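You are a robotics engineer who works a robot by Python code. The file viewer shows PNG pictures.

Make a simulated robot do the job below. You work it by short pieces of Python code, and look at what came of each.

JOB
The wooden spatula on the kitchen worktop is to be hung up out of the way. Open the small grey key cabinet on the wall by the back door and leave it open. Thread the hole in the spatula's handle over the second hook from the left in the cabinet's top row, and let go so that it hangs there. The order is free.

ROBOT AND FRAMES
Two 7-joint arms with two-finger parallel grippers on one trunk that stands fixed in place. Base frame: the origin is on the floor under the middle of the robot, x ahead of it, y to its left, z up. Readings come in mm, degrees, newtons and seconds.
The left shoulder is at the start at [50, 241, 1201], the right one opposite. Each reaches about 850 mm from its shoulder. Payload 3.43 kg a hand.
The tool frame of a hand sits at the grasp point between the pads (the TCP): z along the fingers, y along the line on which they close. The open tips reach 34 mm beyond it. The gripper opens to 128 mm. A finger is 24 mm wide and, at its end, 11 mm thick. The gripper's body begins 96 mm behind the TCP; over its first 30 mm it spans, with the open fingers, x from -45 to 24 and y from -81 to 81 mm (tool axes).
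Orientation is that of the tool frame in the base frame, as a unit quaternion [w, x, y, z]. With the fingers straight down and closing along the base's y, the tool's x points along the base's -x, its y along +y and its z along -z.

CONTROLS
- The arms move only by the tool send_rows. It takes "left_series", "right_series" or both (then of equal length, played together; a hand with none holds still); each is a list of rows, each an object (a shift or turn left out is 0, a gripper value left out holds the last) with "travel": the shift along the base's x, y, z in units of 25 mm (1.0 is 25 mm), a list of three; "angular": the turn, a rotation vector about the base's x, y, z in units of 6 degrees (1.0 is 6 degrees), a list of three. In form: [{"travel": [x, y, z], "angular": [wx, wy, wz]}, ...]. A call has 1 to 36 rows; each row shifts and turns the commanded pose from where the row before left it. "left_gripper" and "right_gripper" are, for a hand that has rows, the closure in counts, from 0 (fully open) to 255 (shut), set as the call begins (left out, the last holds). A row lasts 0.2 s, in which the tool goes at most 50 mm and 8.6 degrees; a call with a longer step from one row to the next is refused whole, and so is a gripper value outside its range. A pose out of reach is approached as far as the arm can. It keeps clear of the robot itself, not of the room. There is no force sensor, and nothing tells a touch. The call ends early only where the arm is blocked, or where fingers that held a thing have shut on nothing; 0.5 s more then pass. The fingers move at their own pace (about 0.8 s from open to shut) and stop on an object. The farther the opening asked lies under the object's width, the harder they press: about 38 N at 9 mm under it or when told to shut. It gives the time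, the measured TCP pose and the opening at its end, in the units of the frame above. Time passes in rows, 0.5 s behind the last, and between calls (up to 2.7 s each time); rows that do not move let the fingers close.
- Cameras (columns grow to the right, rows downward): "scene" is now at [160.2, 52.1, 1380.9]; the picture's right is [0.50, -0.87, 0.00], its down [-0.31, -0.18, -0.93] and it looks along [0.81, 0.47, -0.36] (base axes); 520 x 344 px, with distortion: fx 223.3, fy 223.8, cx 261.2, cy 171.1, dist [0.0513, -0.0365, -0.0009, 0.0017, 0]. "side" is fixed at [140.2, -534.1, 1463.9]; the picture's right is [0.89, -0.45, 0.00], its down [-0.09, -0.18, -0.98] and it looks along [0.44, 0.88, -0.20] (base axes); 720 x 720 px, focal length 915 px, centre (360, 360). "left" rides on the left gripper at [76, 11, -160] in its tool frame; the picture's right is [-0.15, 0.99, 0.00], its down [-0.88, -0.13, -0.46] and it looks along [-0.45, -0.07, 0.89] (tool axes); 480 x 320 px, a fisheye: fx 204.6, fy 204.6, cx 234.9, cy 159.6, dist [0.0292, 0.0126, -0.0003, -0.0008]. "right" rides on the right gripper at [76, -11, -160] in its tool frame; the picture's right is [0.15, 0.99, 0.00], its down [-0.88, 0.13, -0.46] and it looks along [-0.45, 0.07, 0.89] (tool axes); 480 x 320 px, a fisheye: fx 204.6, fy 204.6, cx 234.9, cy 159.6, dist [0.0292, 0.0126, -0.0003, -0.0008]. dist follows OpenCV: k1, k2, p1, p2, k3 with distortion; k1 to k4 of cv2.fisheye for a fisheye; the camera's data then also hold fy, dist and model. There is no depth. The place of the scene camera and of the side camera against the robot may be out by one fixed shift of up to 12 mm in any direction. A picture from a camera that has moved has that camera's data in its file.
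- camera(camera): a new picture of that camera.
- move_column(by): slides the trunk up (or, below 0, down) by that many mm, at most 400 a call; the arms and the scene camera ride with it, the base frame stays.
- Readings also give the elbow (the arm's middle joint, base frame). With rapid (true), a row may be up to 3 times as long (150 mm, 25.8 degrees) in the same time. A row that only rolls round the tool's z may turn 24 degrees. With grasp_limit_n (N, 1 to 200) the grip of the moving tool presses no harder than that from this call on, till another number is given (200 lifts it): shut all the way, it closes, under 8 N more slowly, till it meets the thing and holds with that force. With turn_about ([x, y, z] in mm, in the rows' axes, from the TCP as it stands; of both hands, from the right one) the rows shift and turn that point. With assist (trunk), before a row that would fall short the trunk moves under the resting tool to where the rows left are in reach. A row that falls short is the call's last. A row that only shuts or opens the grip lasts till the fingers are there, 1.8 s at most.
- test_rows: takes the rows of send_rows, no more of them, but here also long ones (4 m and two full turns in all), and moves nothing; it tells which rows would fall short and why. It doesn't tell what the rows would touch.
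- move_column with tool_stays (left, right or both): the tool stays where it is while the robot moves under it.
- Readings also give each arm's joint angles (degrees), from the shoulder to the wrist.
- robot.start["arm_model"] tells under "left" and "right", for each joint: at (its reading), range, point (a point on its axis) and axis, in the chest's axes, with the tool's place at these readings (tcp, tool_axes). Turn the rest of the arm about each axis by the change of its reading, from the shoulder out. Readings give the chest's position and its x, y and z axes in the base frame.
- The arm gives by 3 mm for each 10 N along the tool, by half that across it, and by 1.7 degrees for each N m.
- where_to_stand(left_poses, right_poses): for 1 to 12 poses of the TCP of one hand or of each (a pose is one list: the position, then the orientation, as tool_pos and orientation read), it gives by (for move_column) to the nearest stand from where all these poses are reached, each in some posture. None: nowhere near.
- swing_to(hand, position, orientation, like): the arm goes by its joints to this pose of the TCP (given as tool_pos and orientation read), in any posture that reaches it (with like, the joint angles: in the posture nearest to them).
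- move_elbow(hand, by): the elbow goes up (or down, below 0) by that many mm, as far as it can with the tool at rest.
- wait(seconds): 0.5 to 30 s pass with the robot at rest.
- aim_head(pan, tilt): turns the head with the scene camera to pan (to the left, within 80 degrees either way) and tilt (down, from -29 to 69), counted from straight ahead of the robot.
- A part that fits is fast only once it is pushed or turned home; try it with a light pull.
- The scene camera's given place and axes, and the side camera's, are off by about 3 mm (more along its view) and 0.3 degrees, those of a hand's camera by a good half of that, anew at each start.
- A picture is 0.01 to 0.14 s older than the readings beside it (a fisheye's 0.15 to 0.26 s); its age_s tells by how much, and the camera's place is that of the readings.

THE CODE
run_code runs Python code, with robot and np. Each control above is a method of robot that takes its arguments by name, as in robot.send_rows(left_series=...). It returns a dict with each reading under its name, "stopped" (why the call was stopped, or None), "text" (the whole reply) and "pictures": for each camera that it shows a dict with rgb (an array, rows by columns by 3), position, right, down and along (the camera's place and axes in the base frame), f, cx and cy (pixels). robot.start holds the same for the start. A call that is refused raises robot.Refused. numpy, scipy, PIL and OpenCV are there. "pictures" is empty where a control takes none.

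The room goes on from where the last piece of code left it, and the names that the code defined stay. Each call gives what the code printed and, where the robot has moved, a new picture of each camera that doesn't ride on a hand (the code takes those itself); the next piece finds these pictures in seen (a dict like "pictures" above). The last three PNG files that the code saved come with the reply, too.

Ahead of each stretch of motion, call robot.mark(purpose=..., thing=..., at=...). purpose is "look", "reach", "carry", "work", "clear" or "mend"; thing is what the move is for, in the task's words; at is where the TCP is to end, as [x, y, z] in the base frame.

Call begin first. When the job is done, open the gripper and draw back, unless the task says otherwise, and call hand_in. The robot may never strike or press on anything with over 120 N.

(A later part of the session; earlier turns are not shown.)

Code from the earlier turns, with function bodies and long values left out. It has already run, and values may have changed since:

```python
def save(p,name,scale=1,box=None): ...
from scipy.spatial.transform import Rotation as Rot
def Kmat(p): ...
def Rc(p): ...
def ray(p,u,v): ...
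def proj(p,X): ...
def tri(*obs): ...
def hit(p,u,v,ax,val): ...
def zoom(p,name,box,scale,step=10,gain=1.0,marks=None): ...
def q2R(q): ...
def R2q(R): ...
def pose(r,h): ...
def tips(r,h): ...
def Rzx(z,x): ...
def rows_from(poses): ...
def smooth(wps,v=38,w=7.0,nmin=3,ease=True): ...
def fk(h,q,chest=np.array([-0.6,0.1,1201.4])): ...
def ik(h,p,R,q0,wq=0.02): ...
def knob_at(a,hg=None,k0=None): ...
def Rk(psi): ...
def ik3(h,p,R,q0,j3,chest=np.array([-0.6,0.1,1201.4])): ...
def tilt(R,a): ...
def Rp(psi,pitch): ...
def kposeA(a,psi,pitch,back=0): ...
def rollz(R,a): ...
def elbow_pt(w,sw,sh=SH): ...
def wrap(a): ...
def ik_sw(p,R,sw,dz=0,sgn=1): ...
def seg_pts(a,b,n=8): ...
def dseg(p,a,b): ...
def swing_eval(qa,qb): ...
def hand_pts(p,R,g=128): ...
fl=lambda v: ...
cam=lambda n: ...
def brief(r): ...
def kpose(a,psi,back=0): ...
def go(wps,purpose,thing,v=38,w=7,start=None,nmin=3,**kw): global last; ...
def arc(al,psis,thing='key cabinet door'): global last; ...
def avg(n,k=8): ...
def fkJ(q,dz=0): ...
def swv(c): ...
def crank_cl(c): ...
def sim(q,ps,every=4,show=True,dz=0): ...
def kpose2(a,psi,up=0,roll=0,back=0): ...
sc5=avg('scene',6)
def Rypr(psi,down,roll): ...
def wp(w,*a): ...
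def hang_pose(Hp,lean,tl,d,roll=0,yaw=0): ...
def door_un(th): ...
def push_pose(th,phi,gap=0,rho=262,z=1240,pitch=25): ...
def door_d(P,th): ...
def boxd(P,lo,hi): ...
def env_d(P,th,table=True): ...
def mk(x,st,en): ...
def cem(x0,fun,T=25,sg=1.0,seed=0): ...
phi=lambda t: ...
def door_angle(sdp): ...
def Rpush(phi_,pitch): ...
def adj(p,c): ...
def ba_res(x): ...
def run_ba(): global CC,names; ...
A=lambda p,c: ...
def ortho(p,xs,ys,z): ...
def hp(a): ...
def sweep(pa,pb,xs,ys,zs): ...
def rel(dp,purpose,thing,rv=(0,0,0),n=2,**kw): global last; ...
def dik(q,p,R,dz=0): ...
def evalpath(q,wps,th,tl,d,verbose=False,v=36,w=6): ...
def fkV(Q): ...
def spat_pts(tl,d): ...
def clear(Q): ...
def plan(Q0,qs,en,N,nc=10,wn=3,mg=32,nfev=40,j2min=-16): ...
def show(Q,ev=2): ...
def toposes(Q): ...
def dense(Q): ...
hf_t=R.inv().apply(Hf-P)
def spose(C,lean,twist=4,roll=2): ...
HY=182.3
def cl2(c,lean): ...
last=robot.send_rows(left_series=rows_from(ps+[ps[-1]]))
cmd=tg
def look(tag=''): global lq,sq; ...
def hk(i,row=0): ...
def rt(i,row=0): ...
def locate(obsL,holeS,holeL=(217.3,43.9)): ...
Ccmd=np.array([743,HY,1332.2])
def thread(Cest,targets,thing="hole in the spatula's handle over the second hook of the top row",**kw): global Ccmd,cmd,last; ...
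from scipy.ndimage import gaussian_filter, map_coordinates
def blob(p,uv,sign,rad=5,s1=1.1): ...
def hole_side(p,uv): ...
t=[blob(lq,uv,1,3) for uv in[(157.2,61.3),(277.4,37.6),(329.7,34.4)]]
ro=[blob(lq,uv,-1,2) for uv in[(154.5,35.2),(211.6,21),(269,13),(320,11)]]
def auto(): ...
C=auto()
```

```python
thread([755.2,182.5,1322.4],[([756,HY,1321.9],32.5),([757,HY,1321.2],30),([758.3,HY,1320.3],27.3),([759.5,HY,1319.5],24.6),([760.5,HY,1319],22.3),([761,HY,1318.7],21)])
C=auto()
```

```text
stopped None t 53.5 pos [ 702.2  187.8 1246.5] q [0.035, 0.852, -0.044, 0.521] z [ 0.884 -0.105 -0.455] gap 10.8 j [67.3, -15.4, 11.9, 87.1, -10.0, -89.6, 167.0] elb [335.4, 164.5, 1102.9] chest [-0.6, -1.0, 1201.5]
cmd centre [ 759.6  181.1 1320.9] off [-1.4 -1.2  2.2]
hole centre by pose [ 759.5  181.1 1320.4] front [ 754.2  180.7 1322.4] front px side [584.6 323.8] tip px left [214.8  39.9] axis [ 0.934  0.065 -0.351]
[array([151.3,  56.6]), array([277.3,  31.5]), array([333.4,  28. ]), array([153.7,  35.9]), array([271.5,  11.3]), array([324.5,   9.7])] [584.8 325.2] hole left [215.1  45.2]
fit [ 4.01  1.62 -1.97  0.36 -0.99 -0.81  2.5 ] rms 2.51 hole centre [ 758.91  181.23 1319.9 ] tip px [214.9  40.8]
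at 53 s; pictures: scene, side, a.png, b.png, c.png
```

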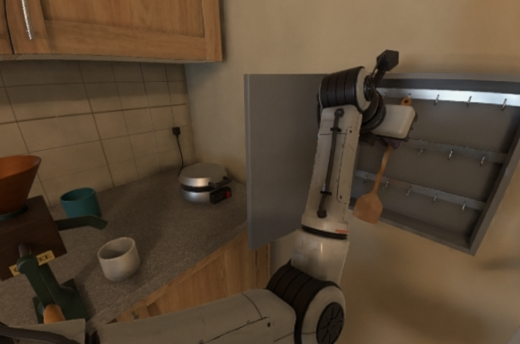

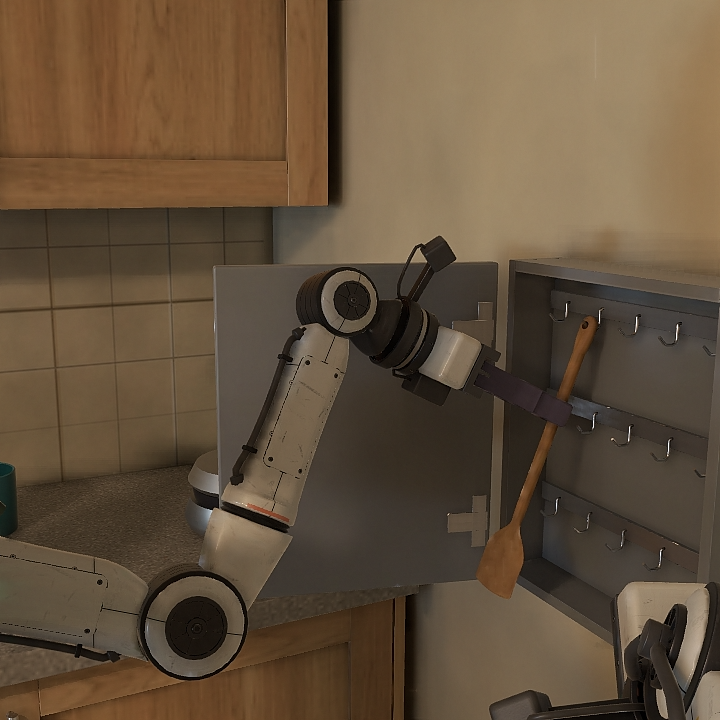

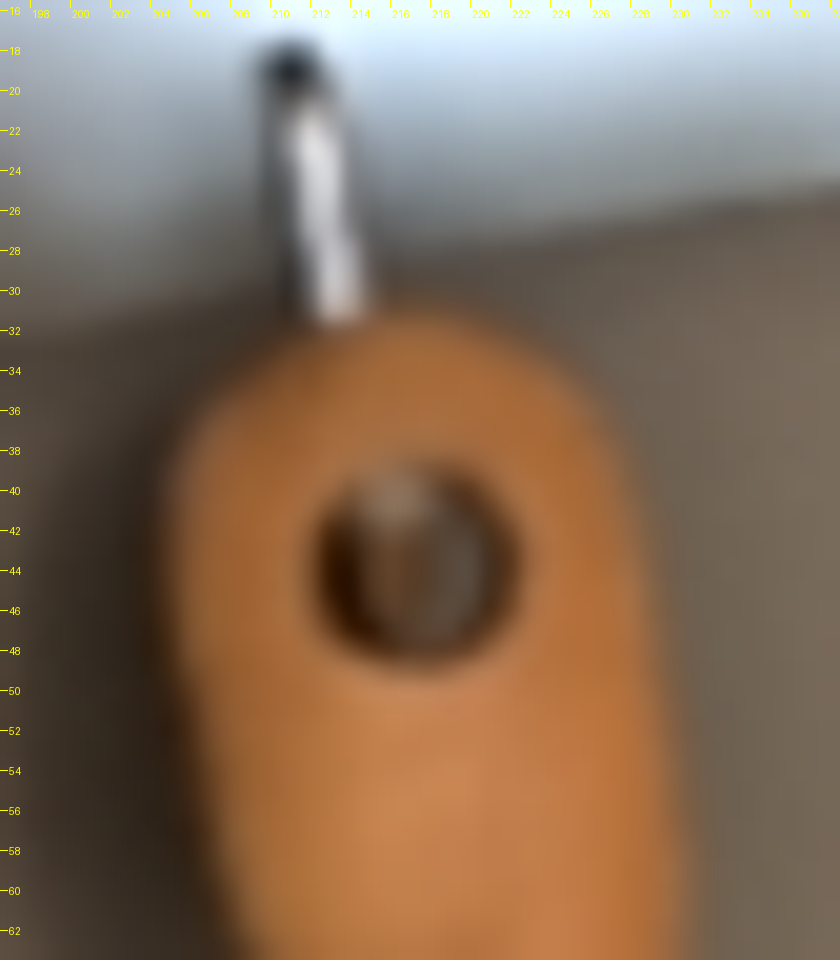

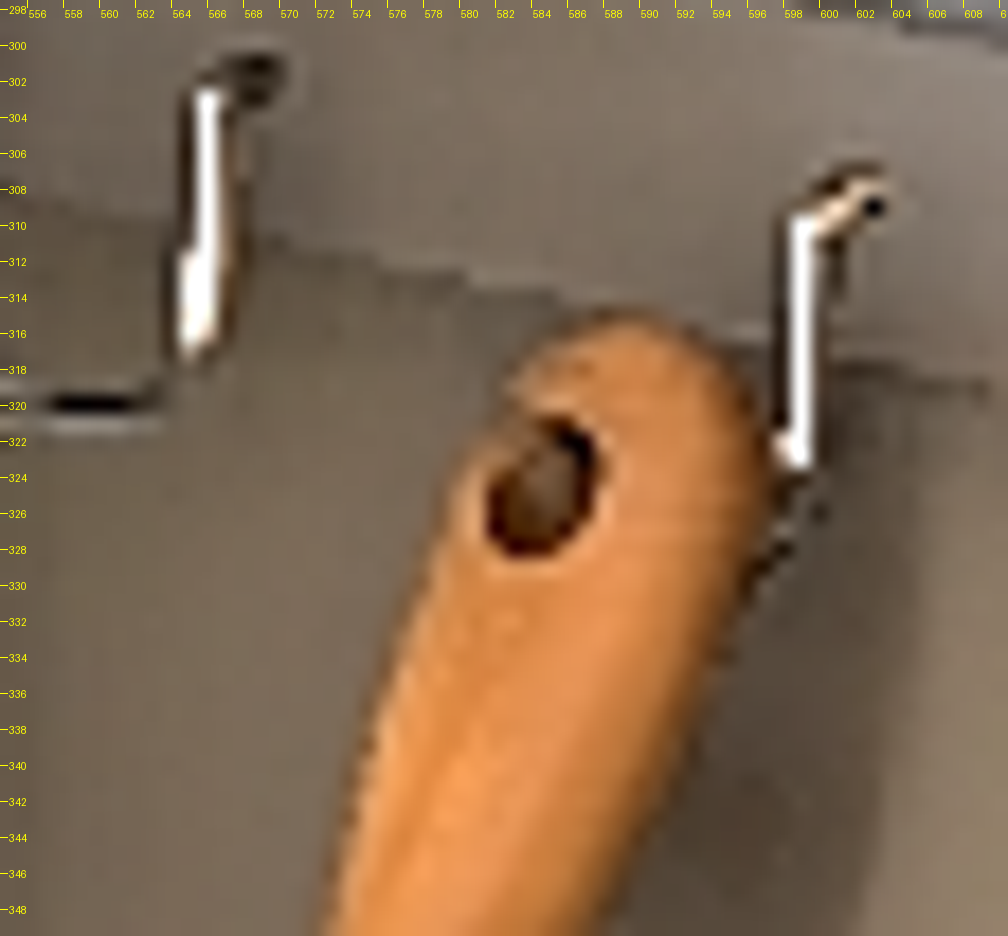

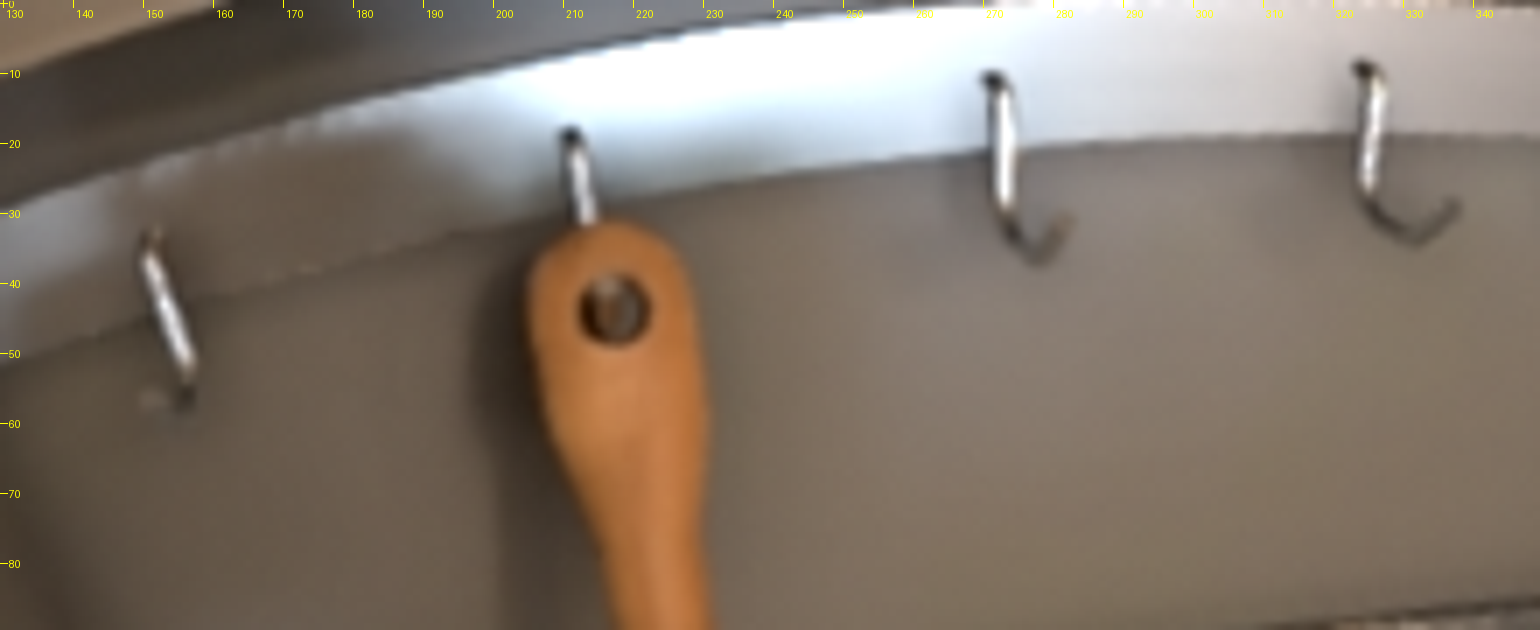

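```python
thread([760,181.9,1319.7],[([760.8,182.1,1319.2],19.7,4,1.7),([761.8,HY,1318.4],17.5,4,1.2),([762.7,HY,1317.6],15.2,4,.7),([763.3,HY,1316.7],13.2,4,.2),([763.6,HY,1316],12,4,0)])
look();zoom(sq,'c.png',(490,290,640,620),4,20,2.0)
```

```text
stopped None t 54.9 pos [ 718.1  184.8 1234.4] q [0.042, 0.807, -0.03, 0.589] z [ 0.947 -0.103 -0.303] gap 10.8 j [60.2, -16.9, 12.1, 90.5, -8.0, -76.5, 166.5] elb [318.5, 153.9, 1072.6] chest [-0.6, -1.0, 1201.5]
cmd centre [ 763.2  181.5 1317.2] off [-0.4 -0.8  1.2]
hole centre by pose [ 762.9  181.8 1316.8] front [ 757.3  181.4 1317.9] front px side [586.4 327.9] tip px left [215.1  36.7] axis [ 0.977  0.072 -0.199]
at 55 s; pictures: scene, side, a.png, b.png, c.png
```

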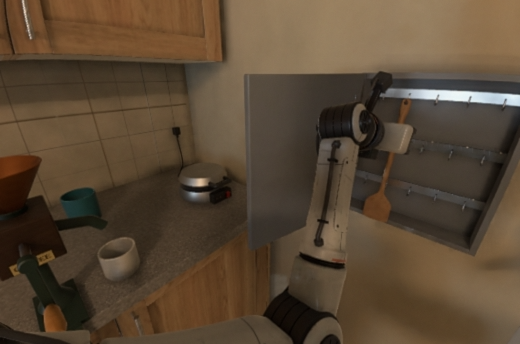

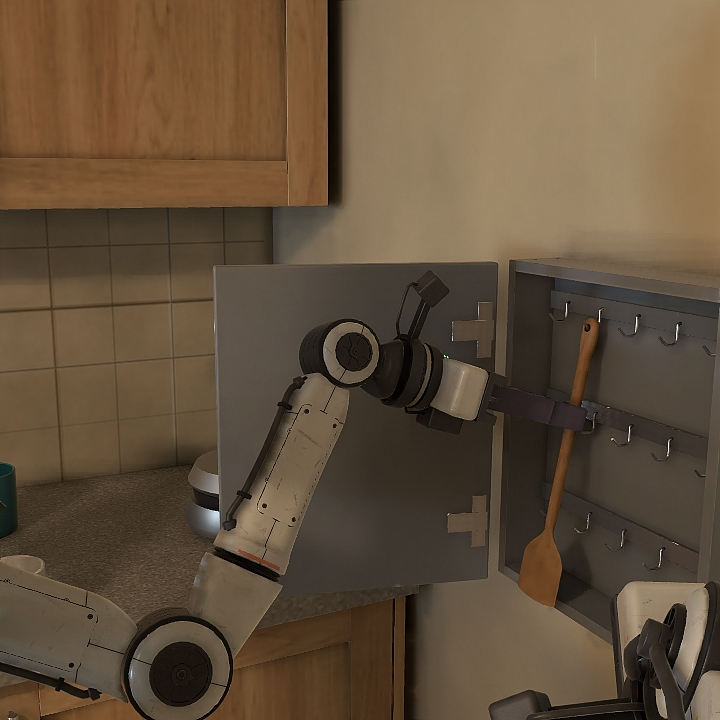

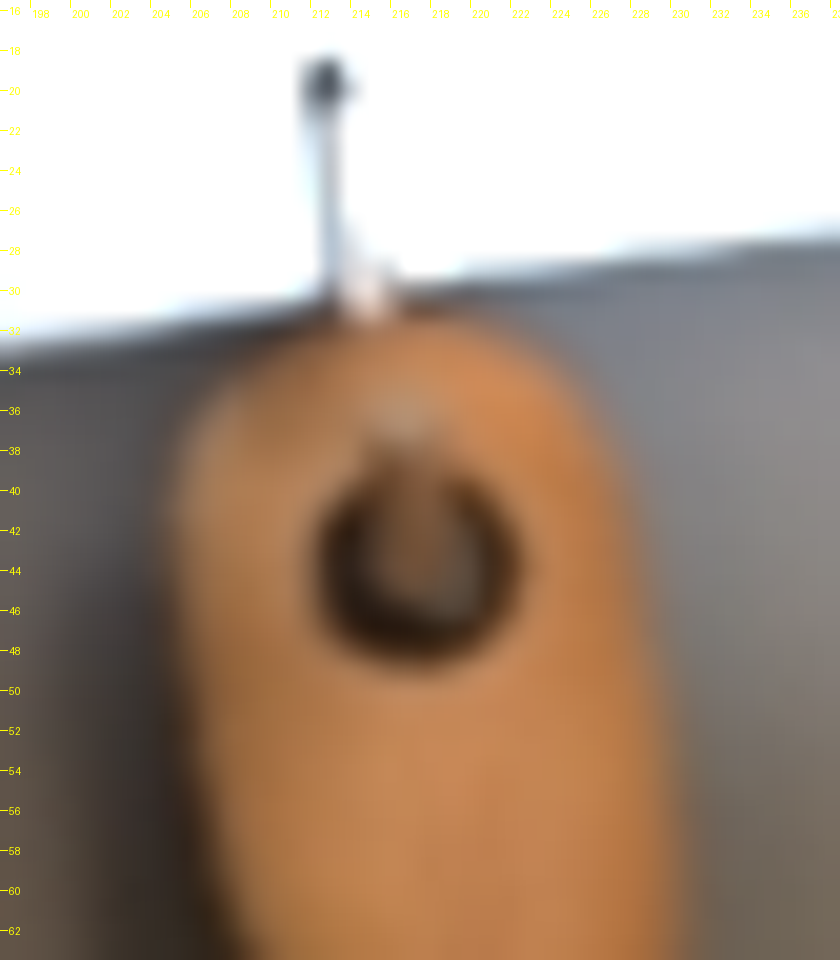

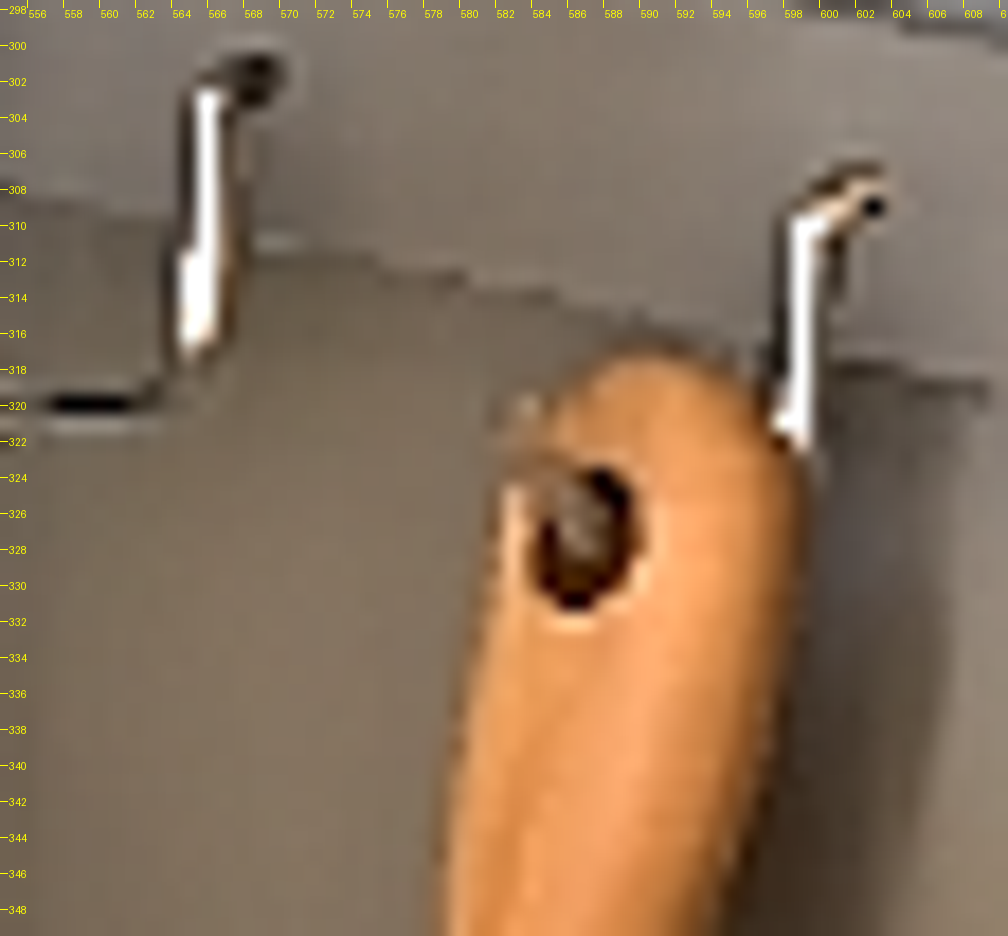

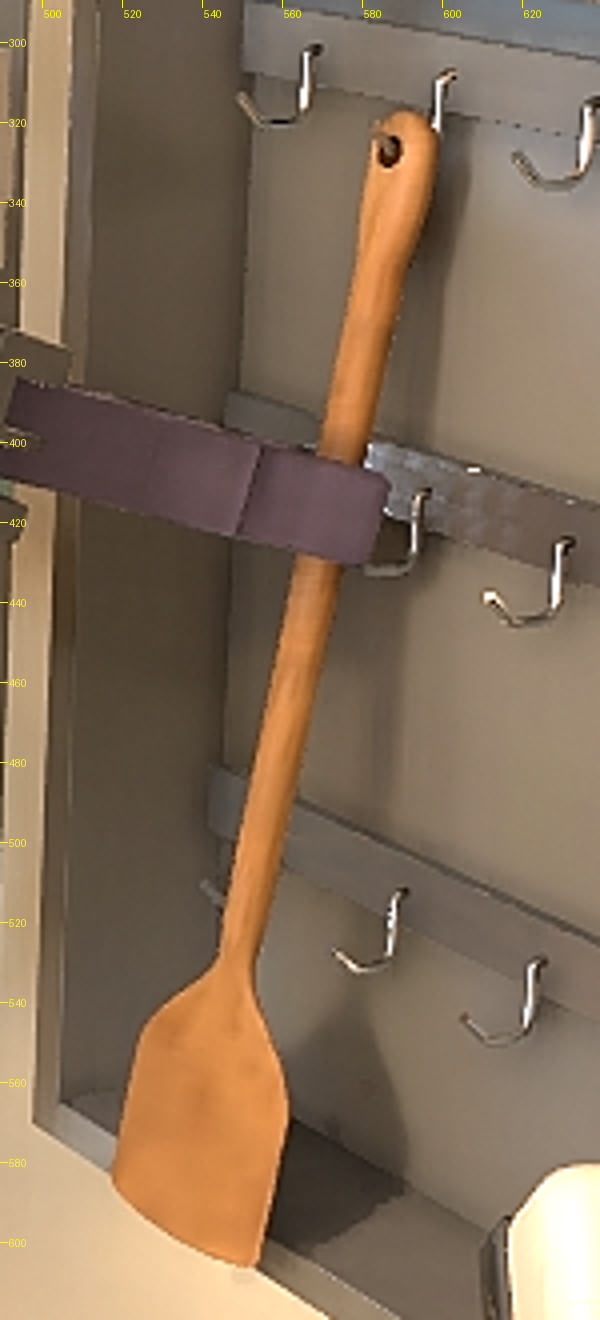

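```python
thread([763.2,182.3,1317.3],[([763.9,HY,1315.8],11.4,4,0)])
robot.mark(purpose='clear',thing='wooden spatula',at=fl(cmd[0]))
last=robot.send_rows(left_series=[{'travel':[0,0,0]}],left_gripper=170);brief(last)
look();zoom(sq,'c.png',(490,290,660,620),4,20,2.0);zoom(lq,'a.png',(130,0,350,220),5,10,1.5)
```

```text
stopped None t 55.6 pos [ 719.9  185.  1234.3] q [0.044, 0.802, -0.031, 0.594] z [ 0.951 -0.108 -0.29 ] gap 10.8 j [59.6, -17.0, 12.1, 90.5, -7.7, -75.3, 166.4] elb [317.2, 152.9, 1067.3] chest [0.2, -0.4, 1201.8]
cmd centre [ 763.9  181.5 1315.7] off [-0.  -0.8 -0.1]
stopped None t 56.5 pos [ 719.8  184.1 1232. ] q [0.046, 0.807, -0.034, 0.588] z [ 0.946 -0.114 -0.304] gap 42.7 j [59.9, -16.8, 12.4, 90.3, -7.3, -76.1, 166.0] elb [318.8, 155.0, 1068.1] chest [-0.5, -0.2, 1200.8]
hole centre by pose [ 764.7  180.7 1314.3] front [ 759.1  180.4 1315.4] front px side [588.3 330.3] tip px left [214.7  34.1] axis [ 0.978  0.061 -0.2  ]
at 57 s; pictures: scene, side, b.png, c.png, a.png
```

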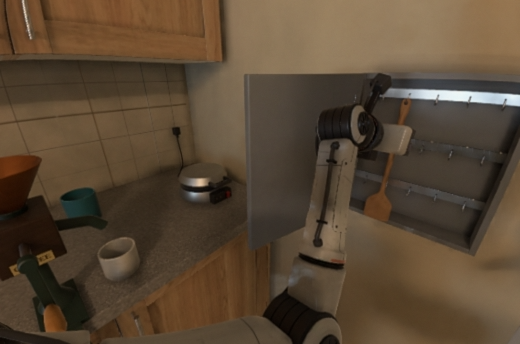

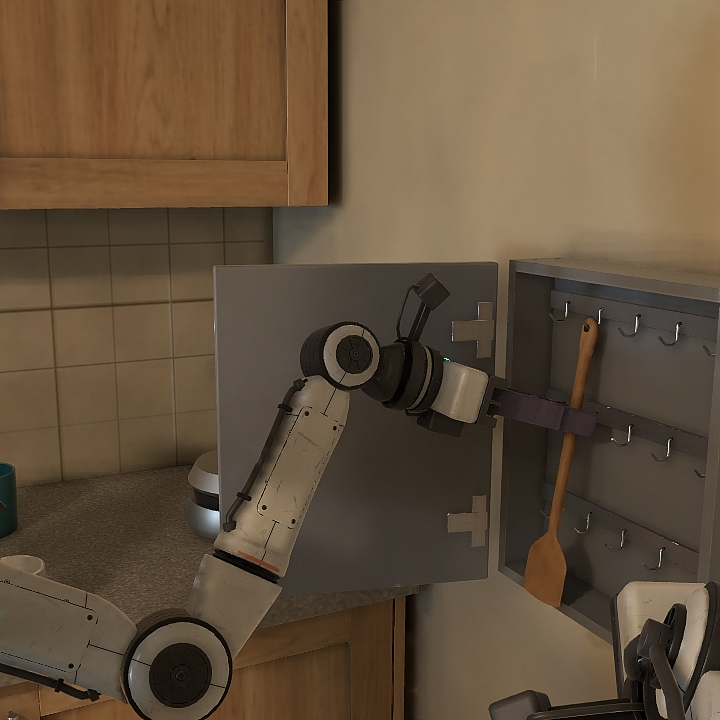

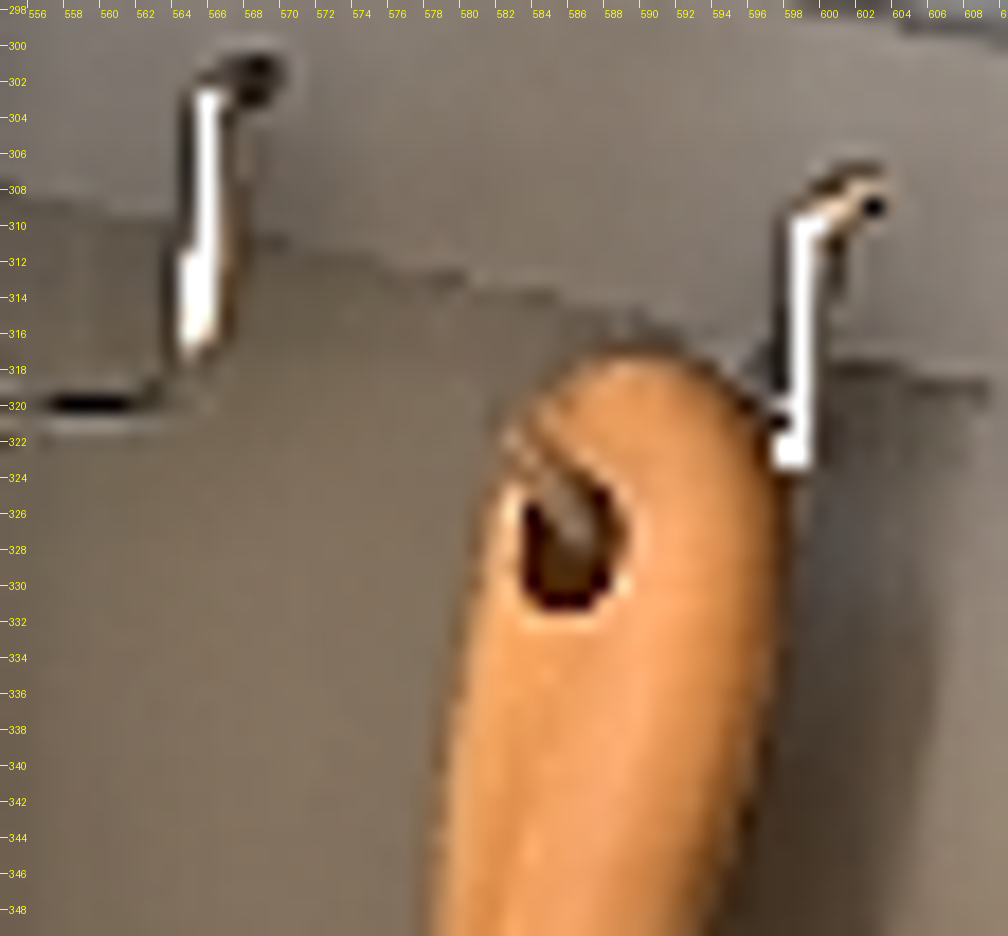

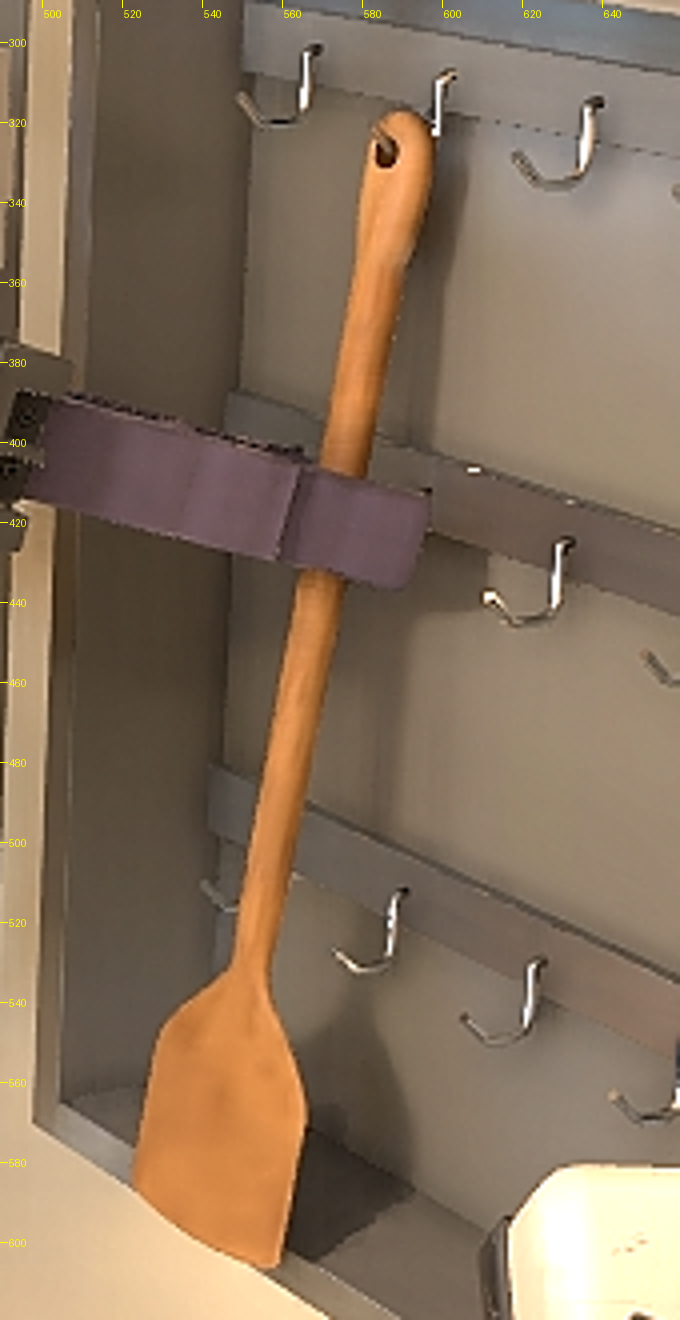

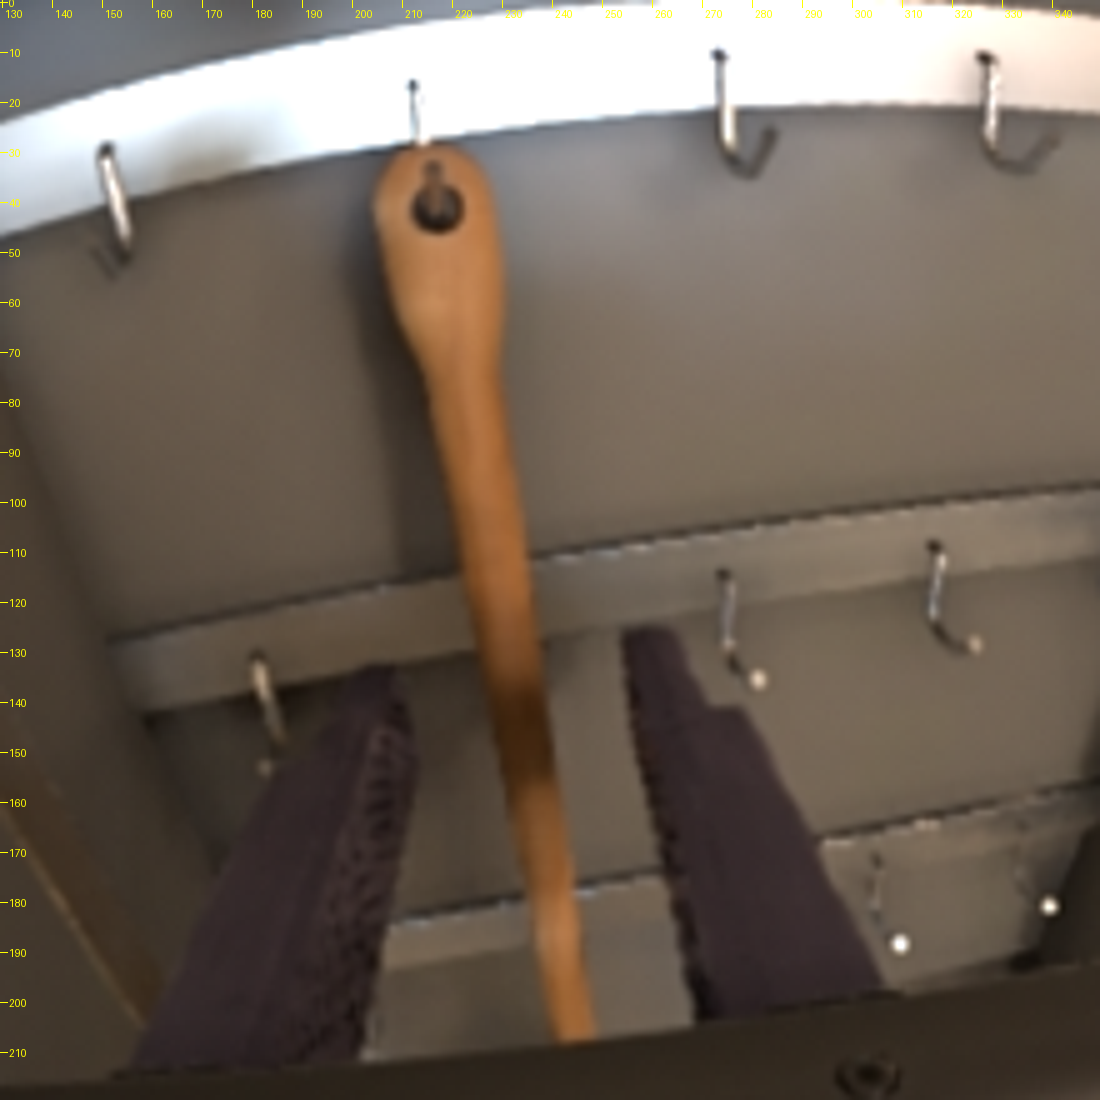

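```python
cur=pose(last,'left')
ps=smooth([cur,(cur[0]+[-45,1,3],cur[1]),(np.array([545,172,1215.]),Rot.from_euler('x',10,degrees=True)*cur[1])],32,5)
print([int(door_d(hand_pts(*a,72),105).min()) for a in ps]);sim(last['left_joint angles'],ps,4)
rw=rows_from(ps);still=[{'travel':[0,0,0]}]*len(rw)
t=robot.test_rows(left_series=rw,right_series=still)['text'];print(t)
if t.startswith('every'):
    robot.mark(purpose='clear',thing='wooden spatula and key cabinet',at=fl(ps[-1][0]))
    last=robot.send_rows(left_series=rw,right_series=still,left_gripper=112,right_gripper=0);brief(last)
    sA=avg('side',6);last=robot.wait(seconds=3);sB=avg('side',6);lB=avg('left',6)
    print('change',np.abs(sA['rgb']-sB['rgb'])[310:610,515:605].mean())
    zoom(sB,'a.png',(490,270,720,620),4,20,2.0);zoom(lB,'b.png',(60,0,420,240),4,20,1.4)
    scB=avg('scene',6);both=dict(scB);both['rgb']=np.vstack([sc5['rgb'],scB['rgb']]);zoom(both,'c.png',(0,0,520,688),2,40,1.8)
```

```text
[5, 7, 13, 24, 38, 50, 60, 66]
   [ 720.  184. 1232.] [ 60. -17.  12.  90.  -7. -76. 166.] 0.0 sw -20 elb [ 318.  155. 1069.] wr [ 497.  211. 1304.] crank 214
   [ 615.  182. 1231.] [ 50. -19.   5. 116. -11. -93. 163.] 0.0 sw -17 elb [ 289.  142. 1029.] wr [ 392.  203. 1305.] crank 211
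   [ 545.  172. 1215.] [  43.  -17.   -4.  131.  -14. -102.  163.] 0.0 sw -10 elb [266. 149. 997.] wr [ 322.  186. 1290.] crank 204
every row is in reach
stopped None t 58.3 pos [ 543.9  171.9 1215.6] q [-0.026, 0.805, -0.08, 0.587] z [ 0.95  -0.052 -0.309] gap 71.8 j [42.5, -14.1, -5.6, 131.0, -12.1, -101.8, 166.3] elb [268.2, 164.0, 992.5] chest [-0.6, -0.2, 1200.9]
change 0.39522222222222225
at 61 s; pictures: scene, side, a.png, b.png, c.png
```

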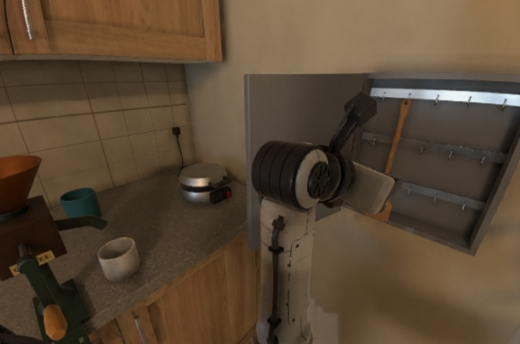

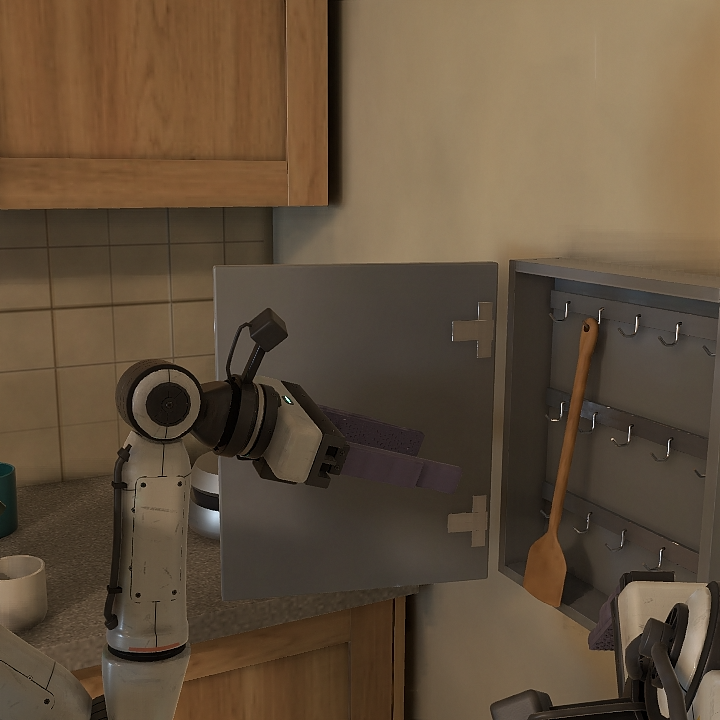

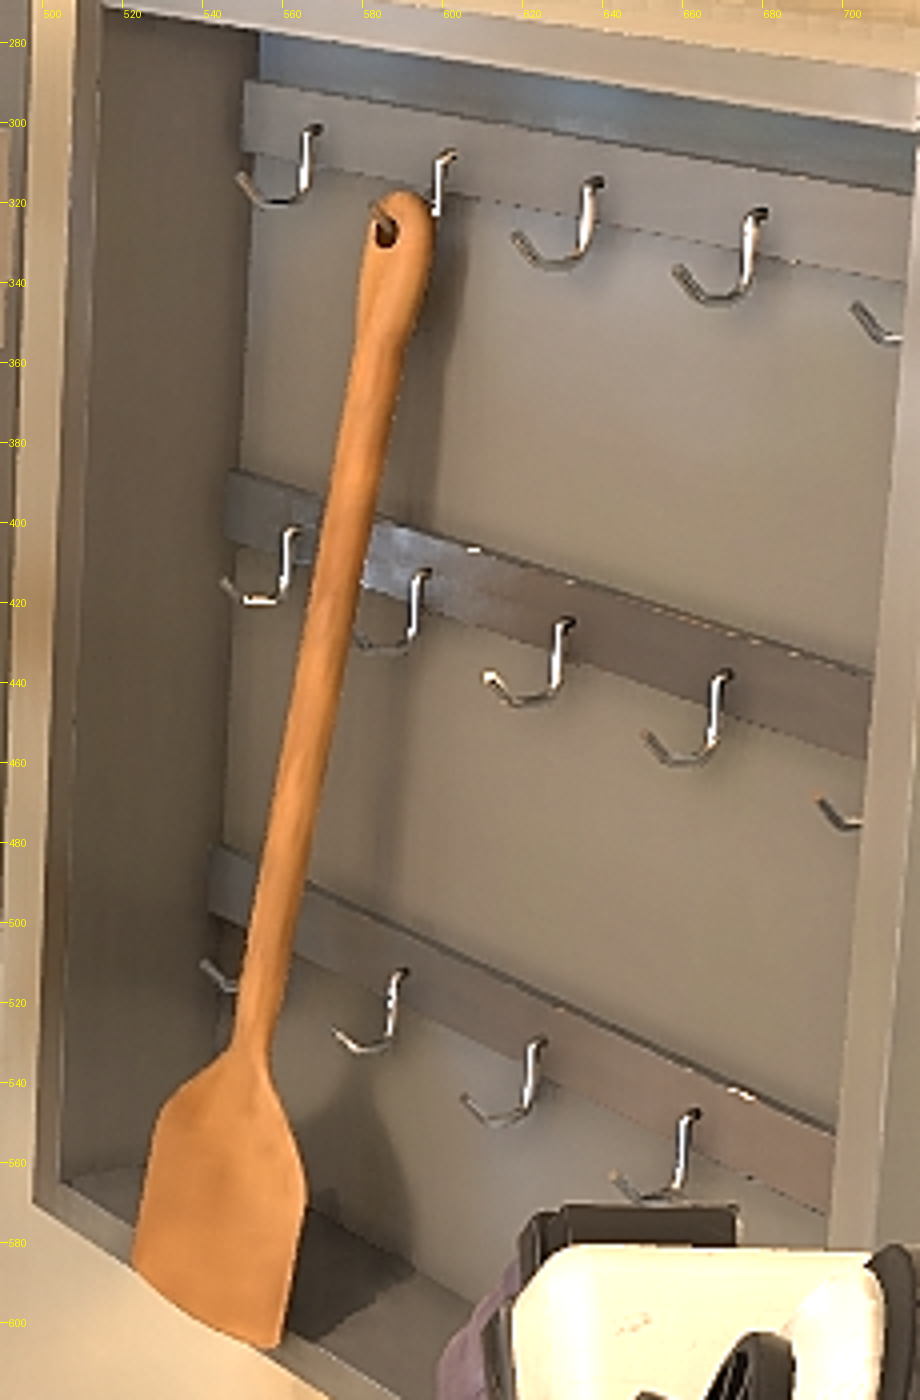

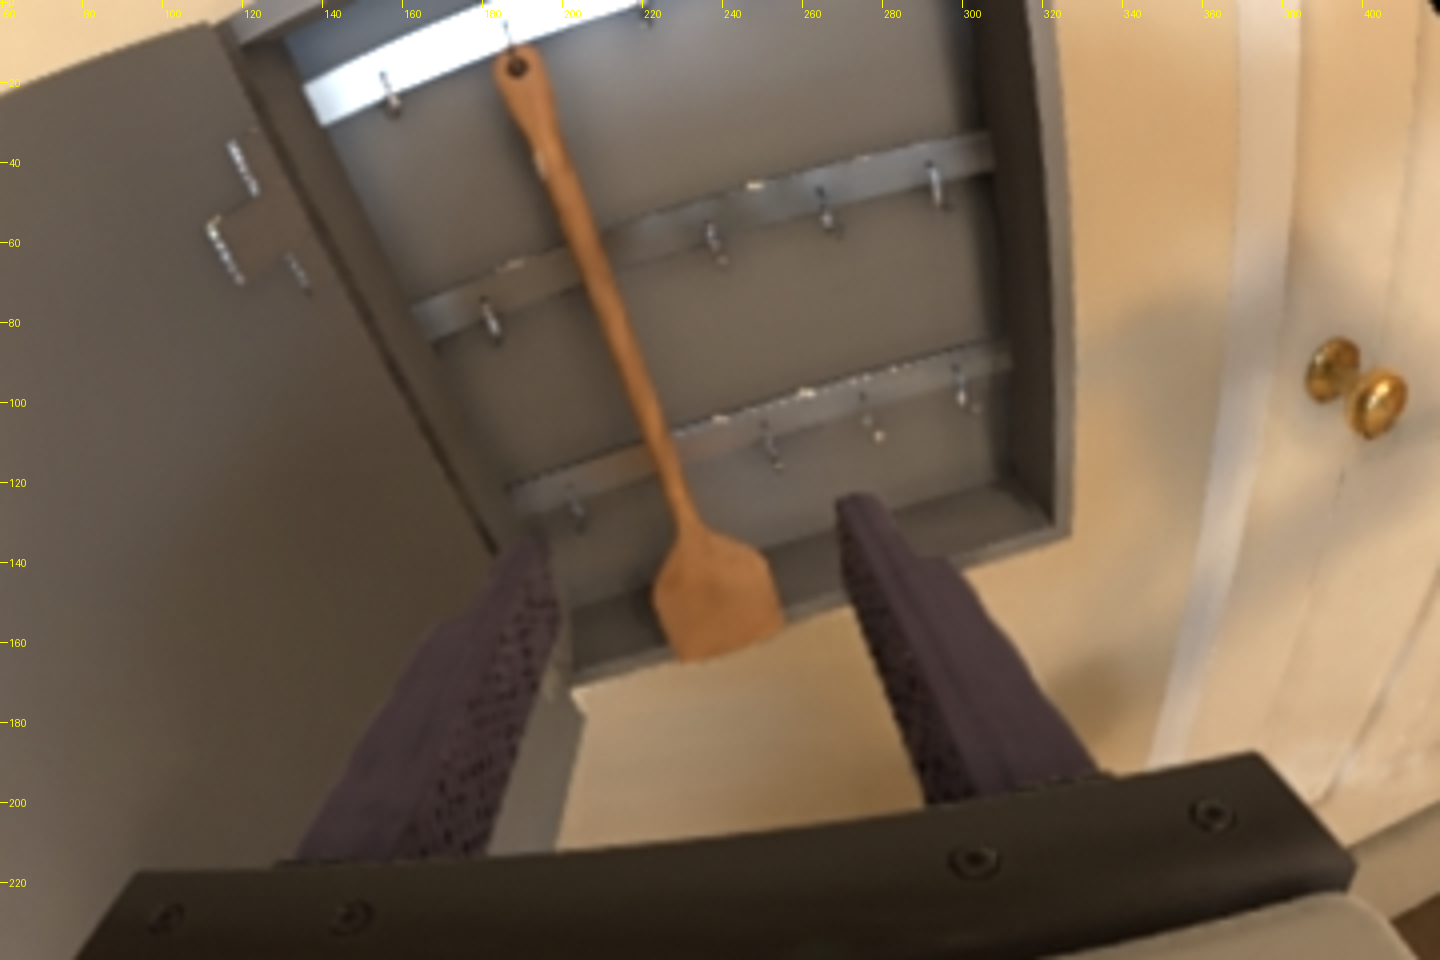

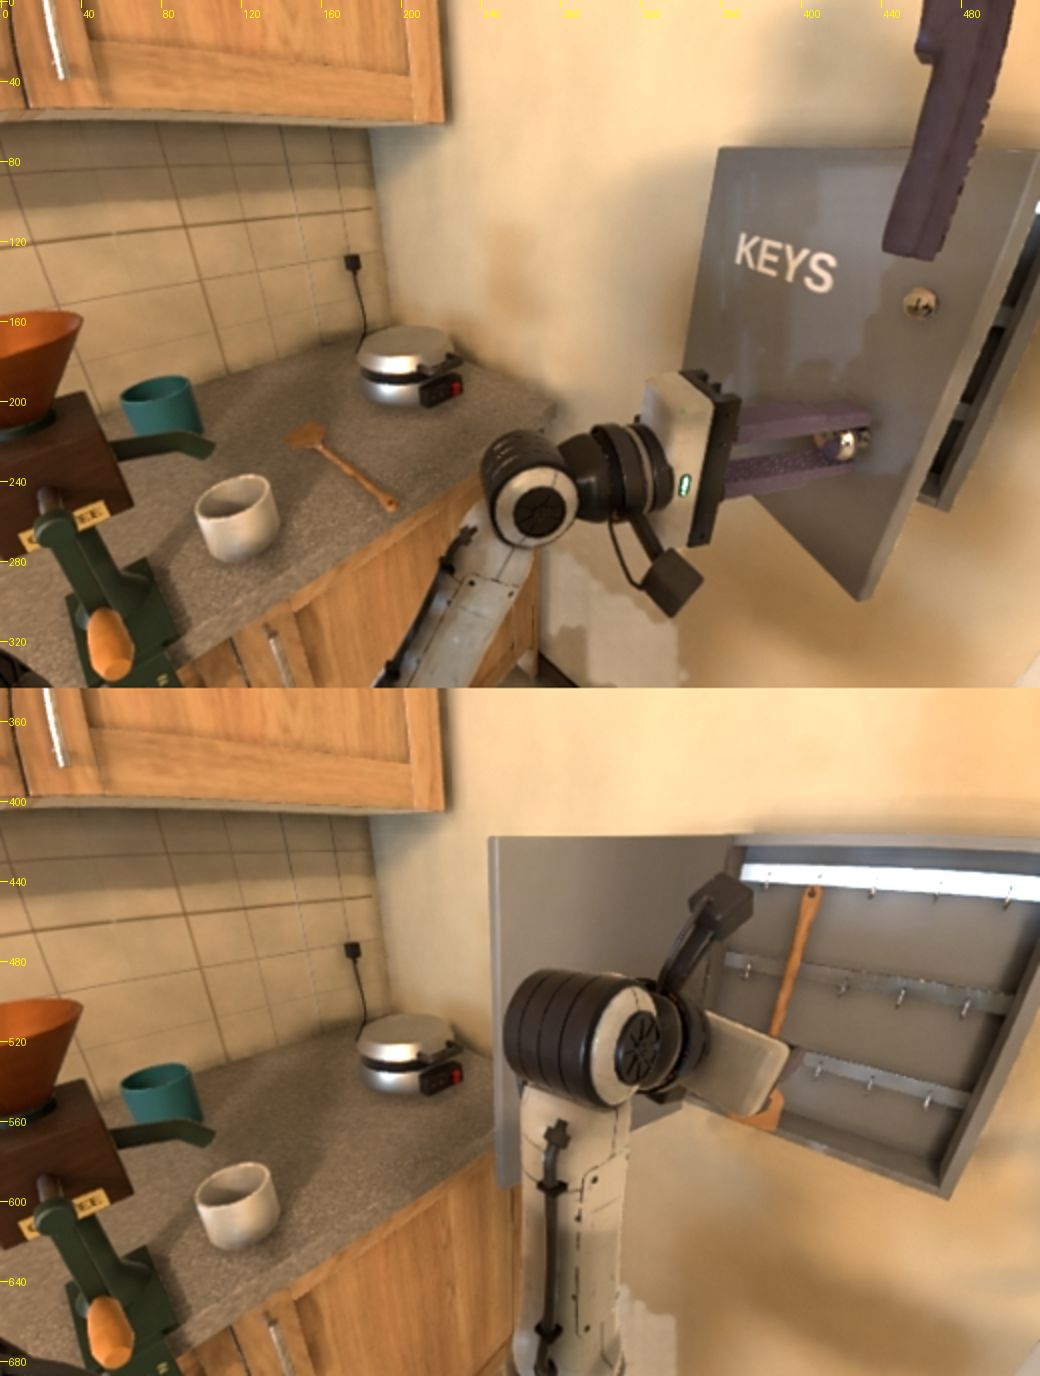

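Request:
hand_in()

```text
Handed in.
```

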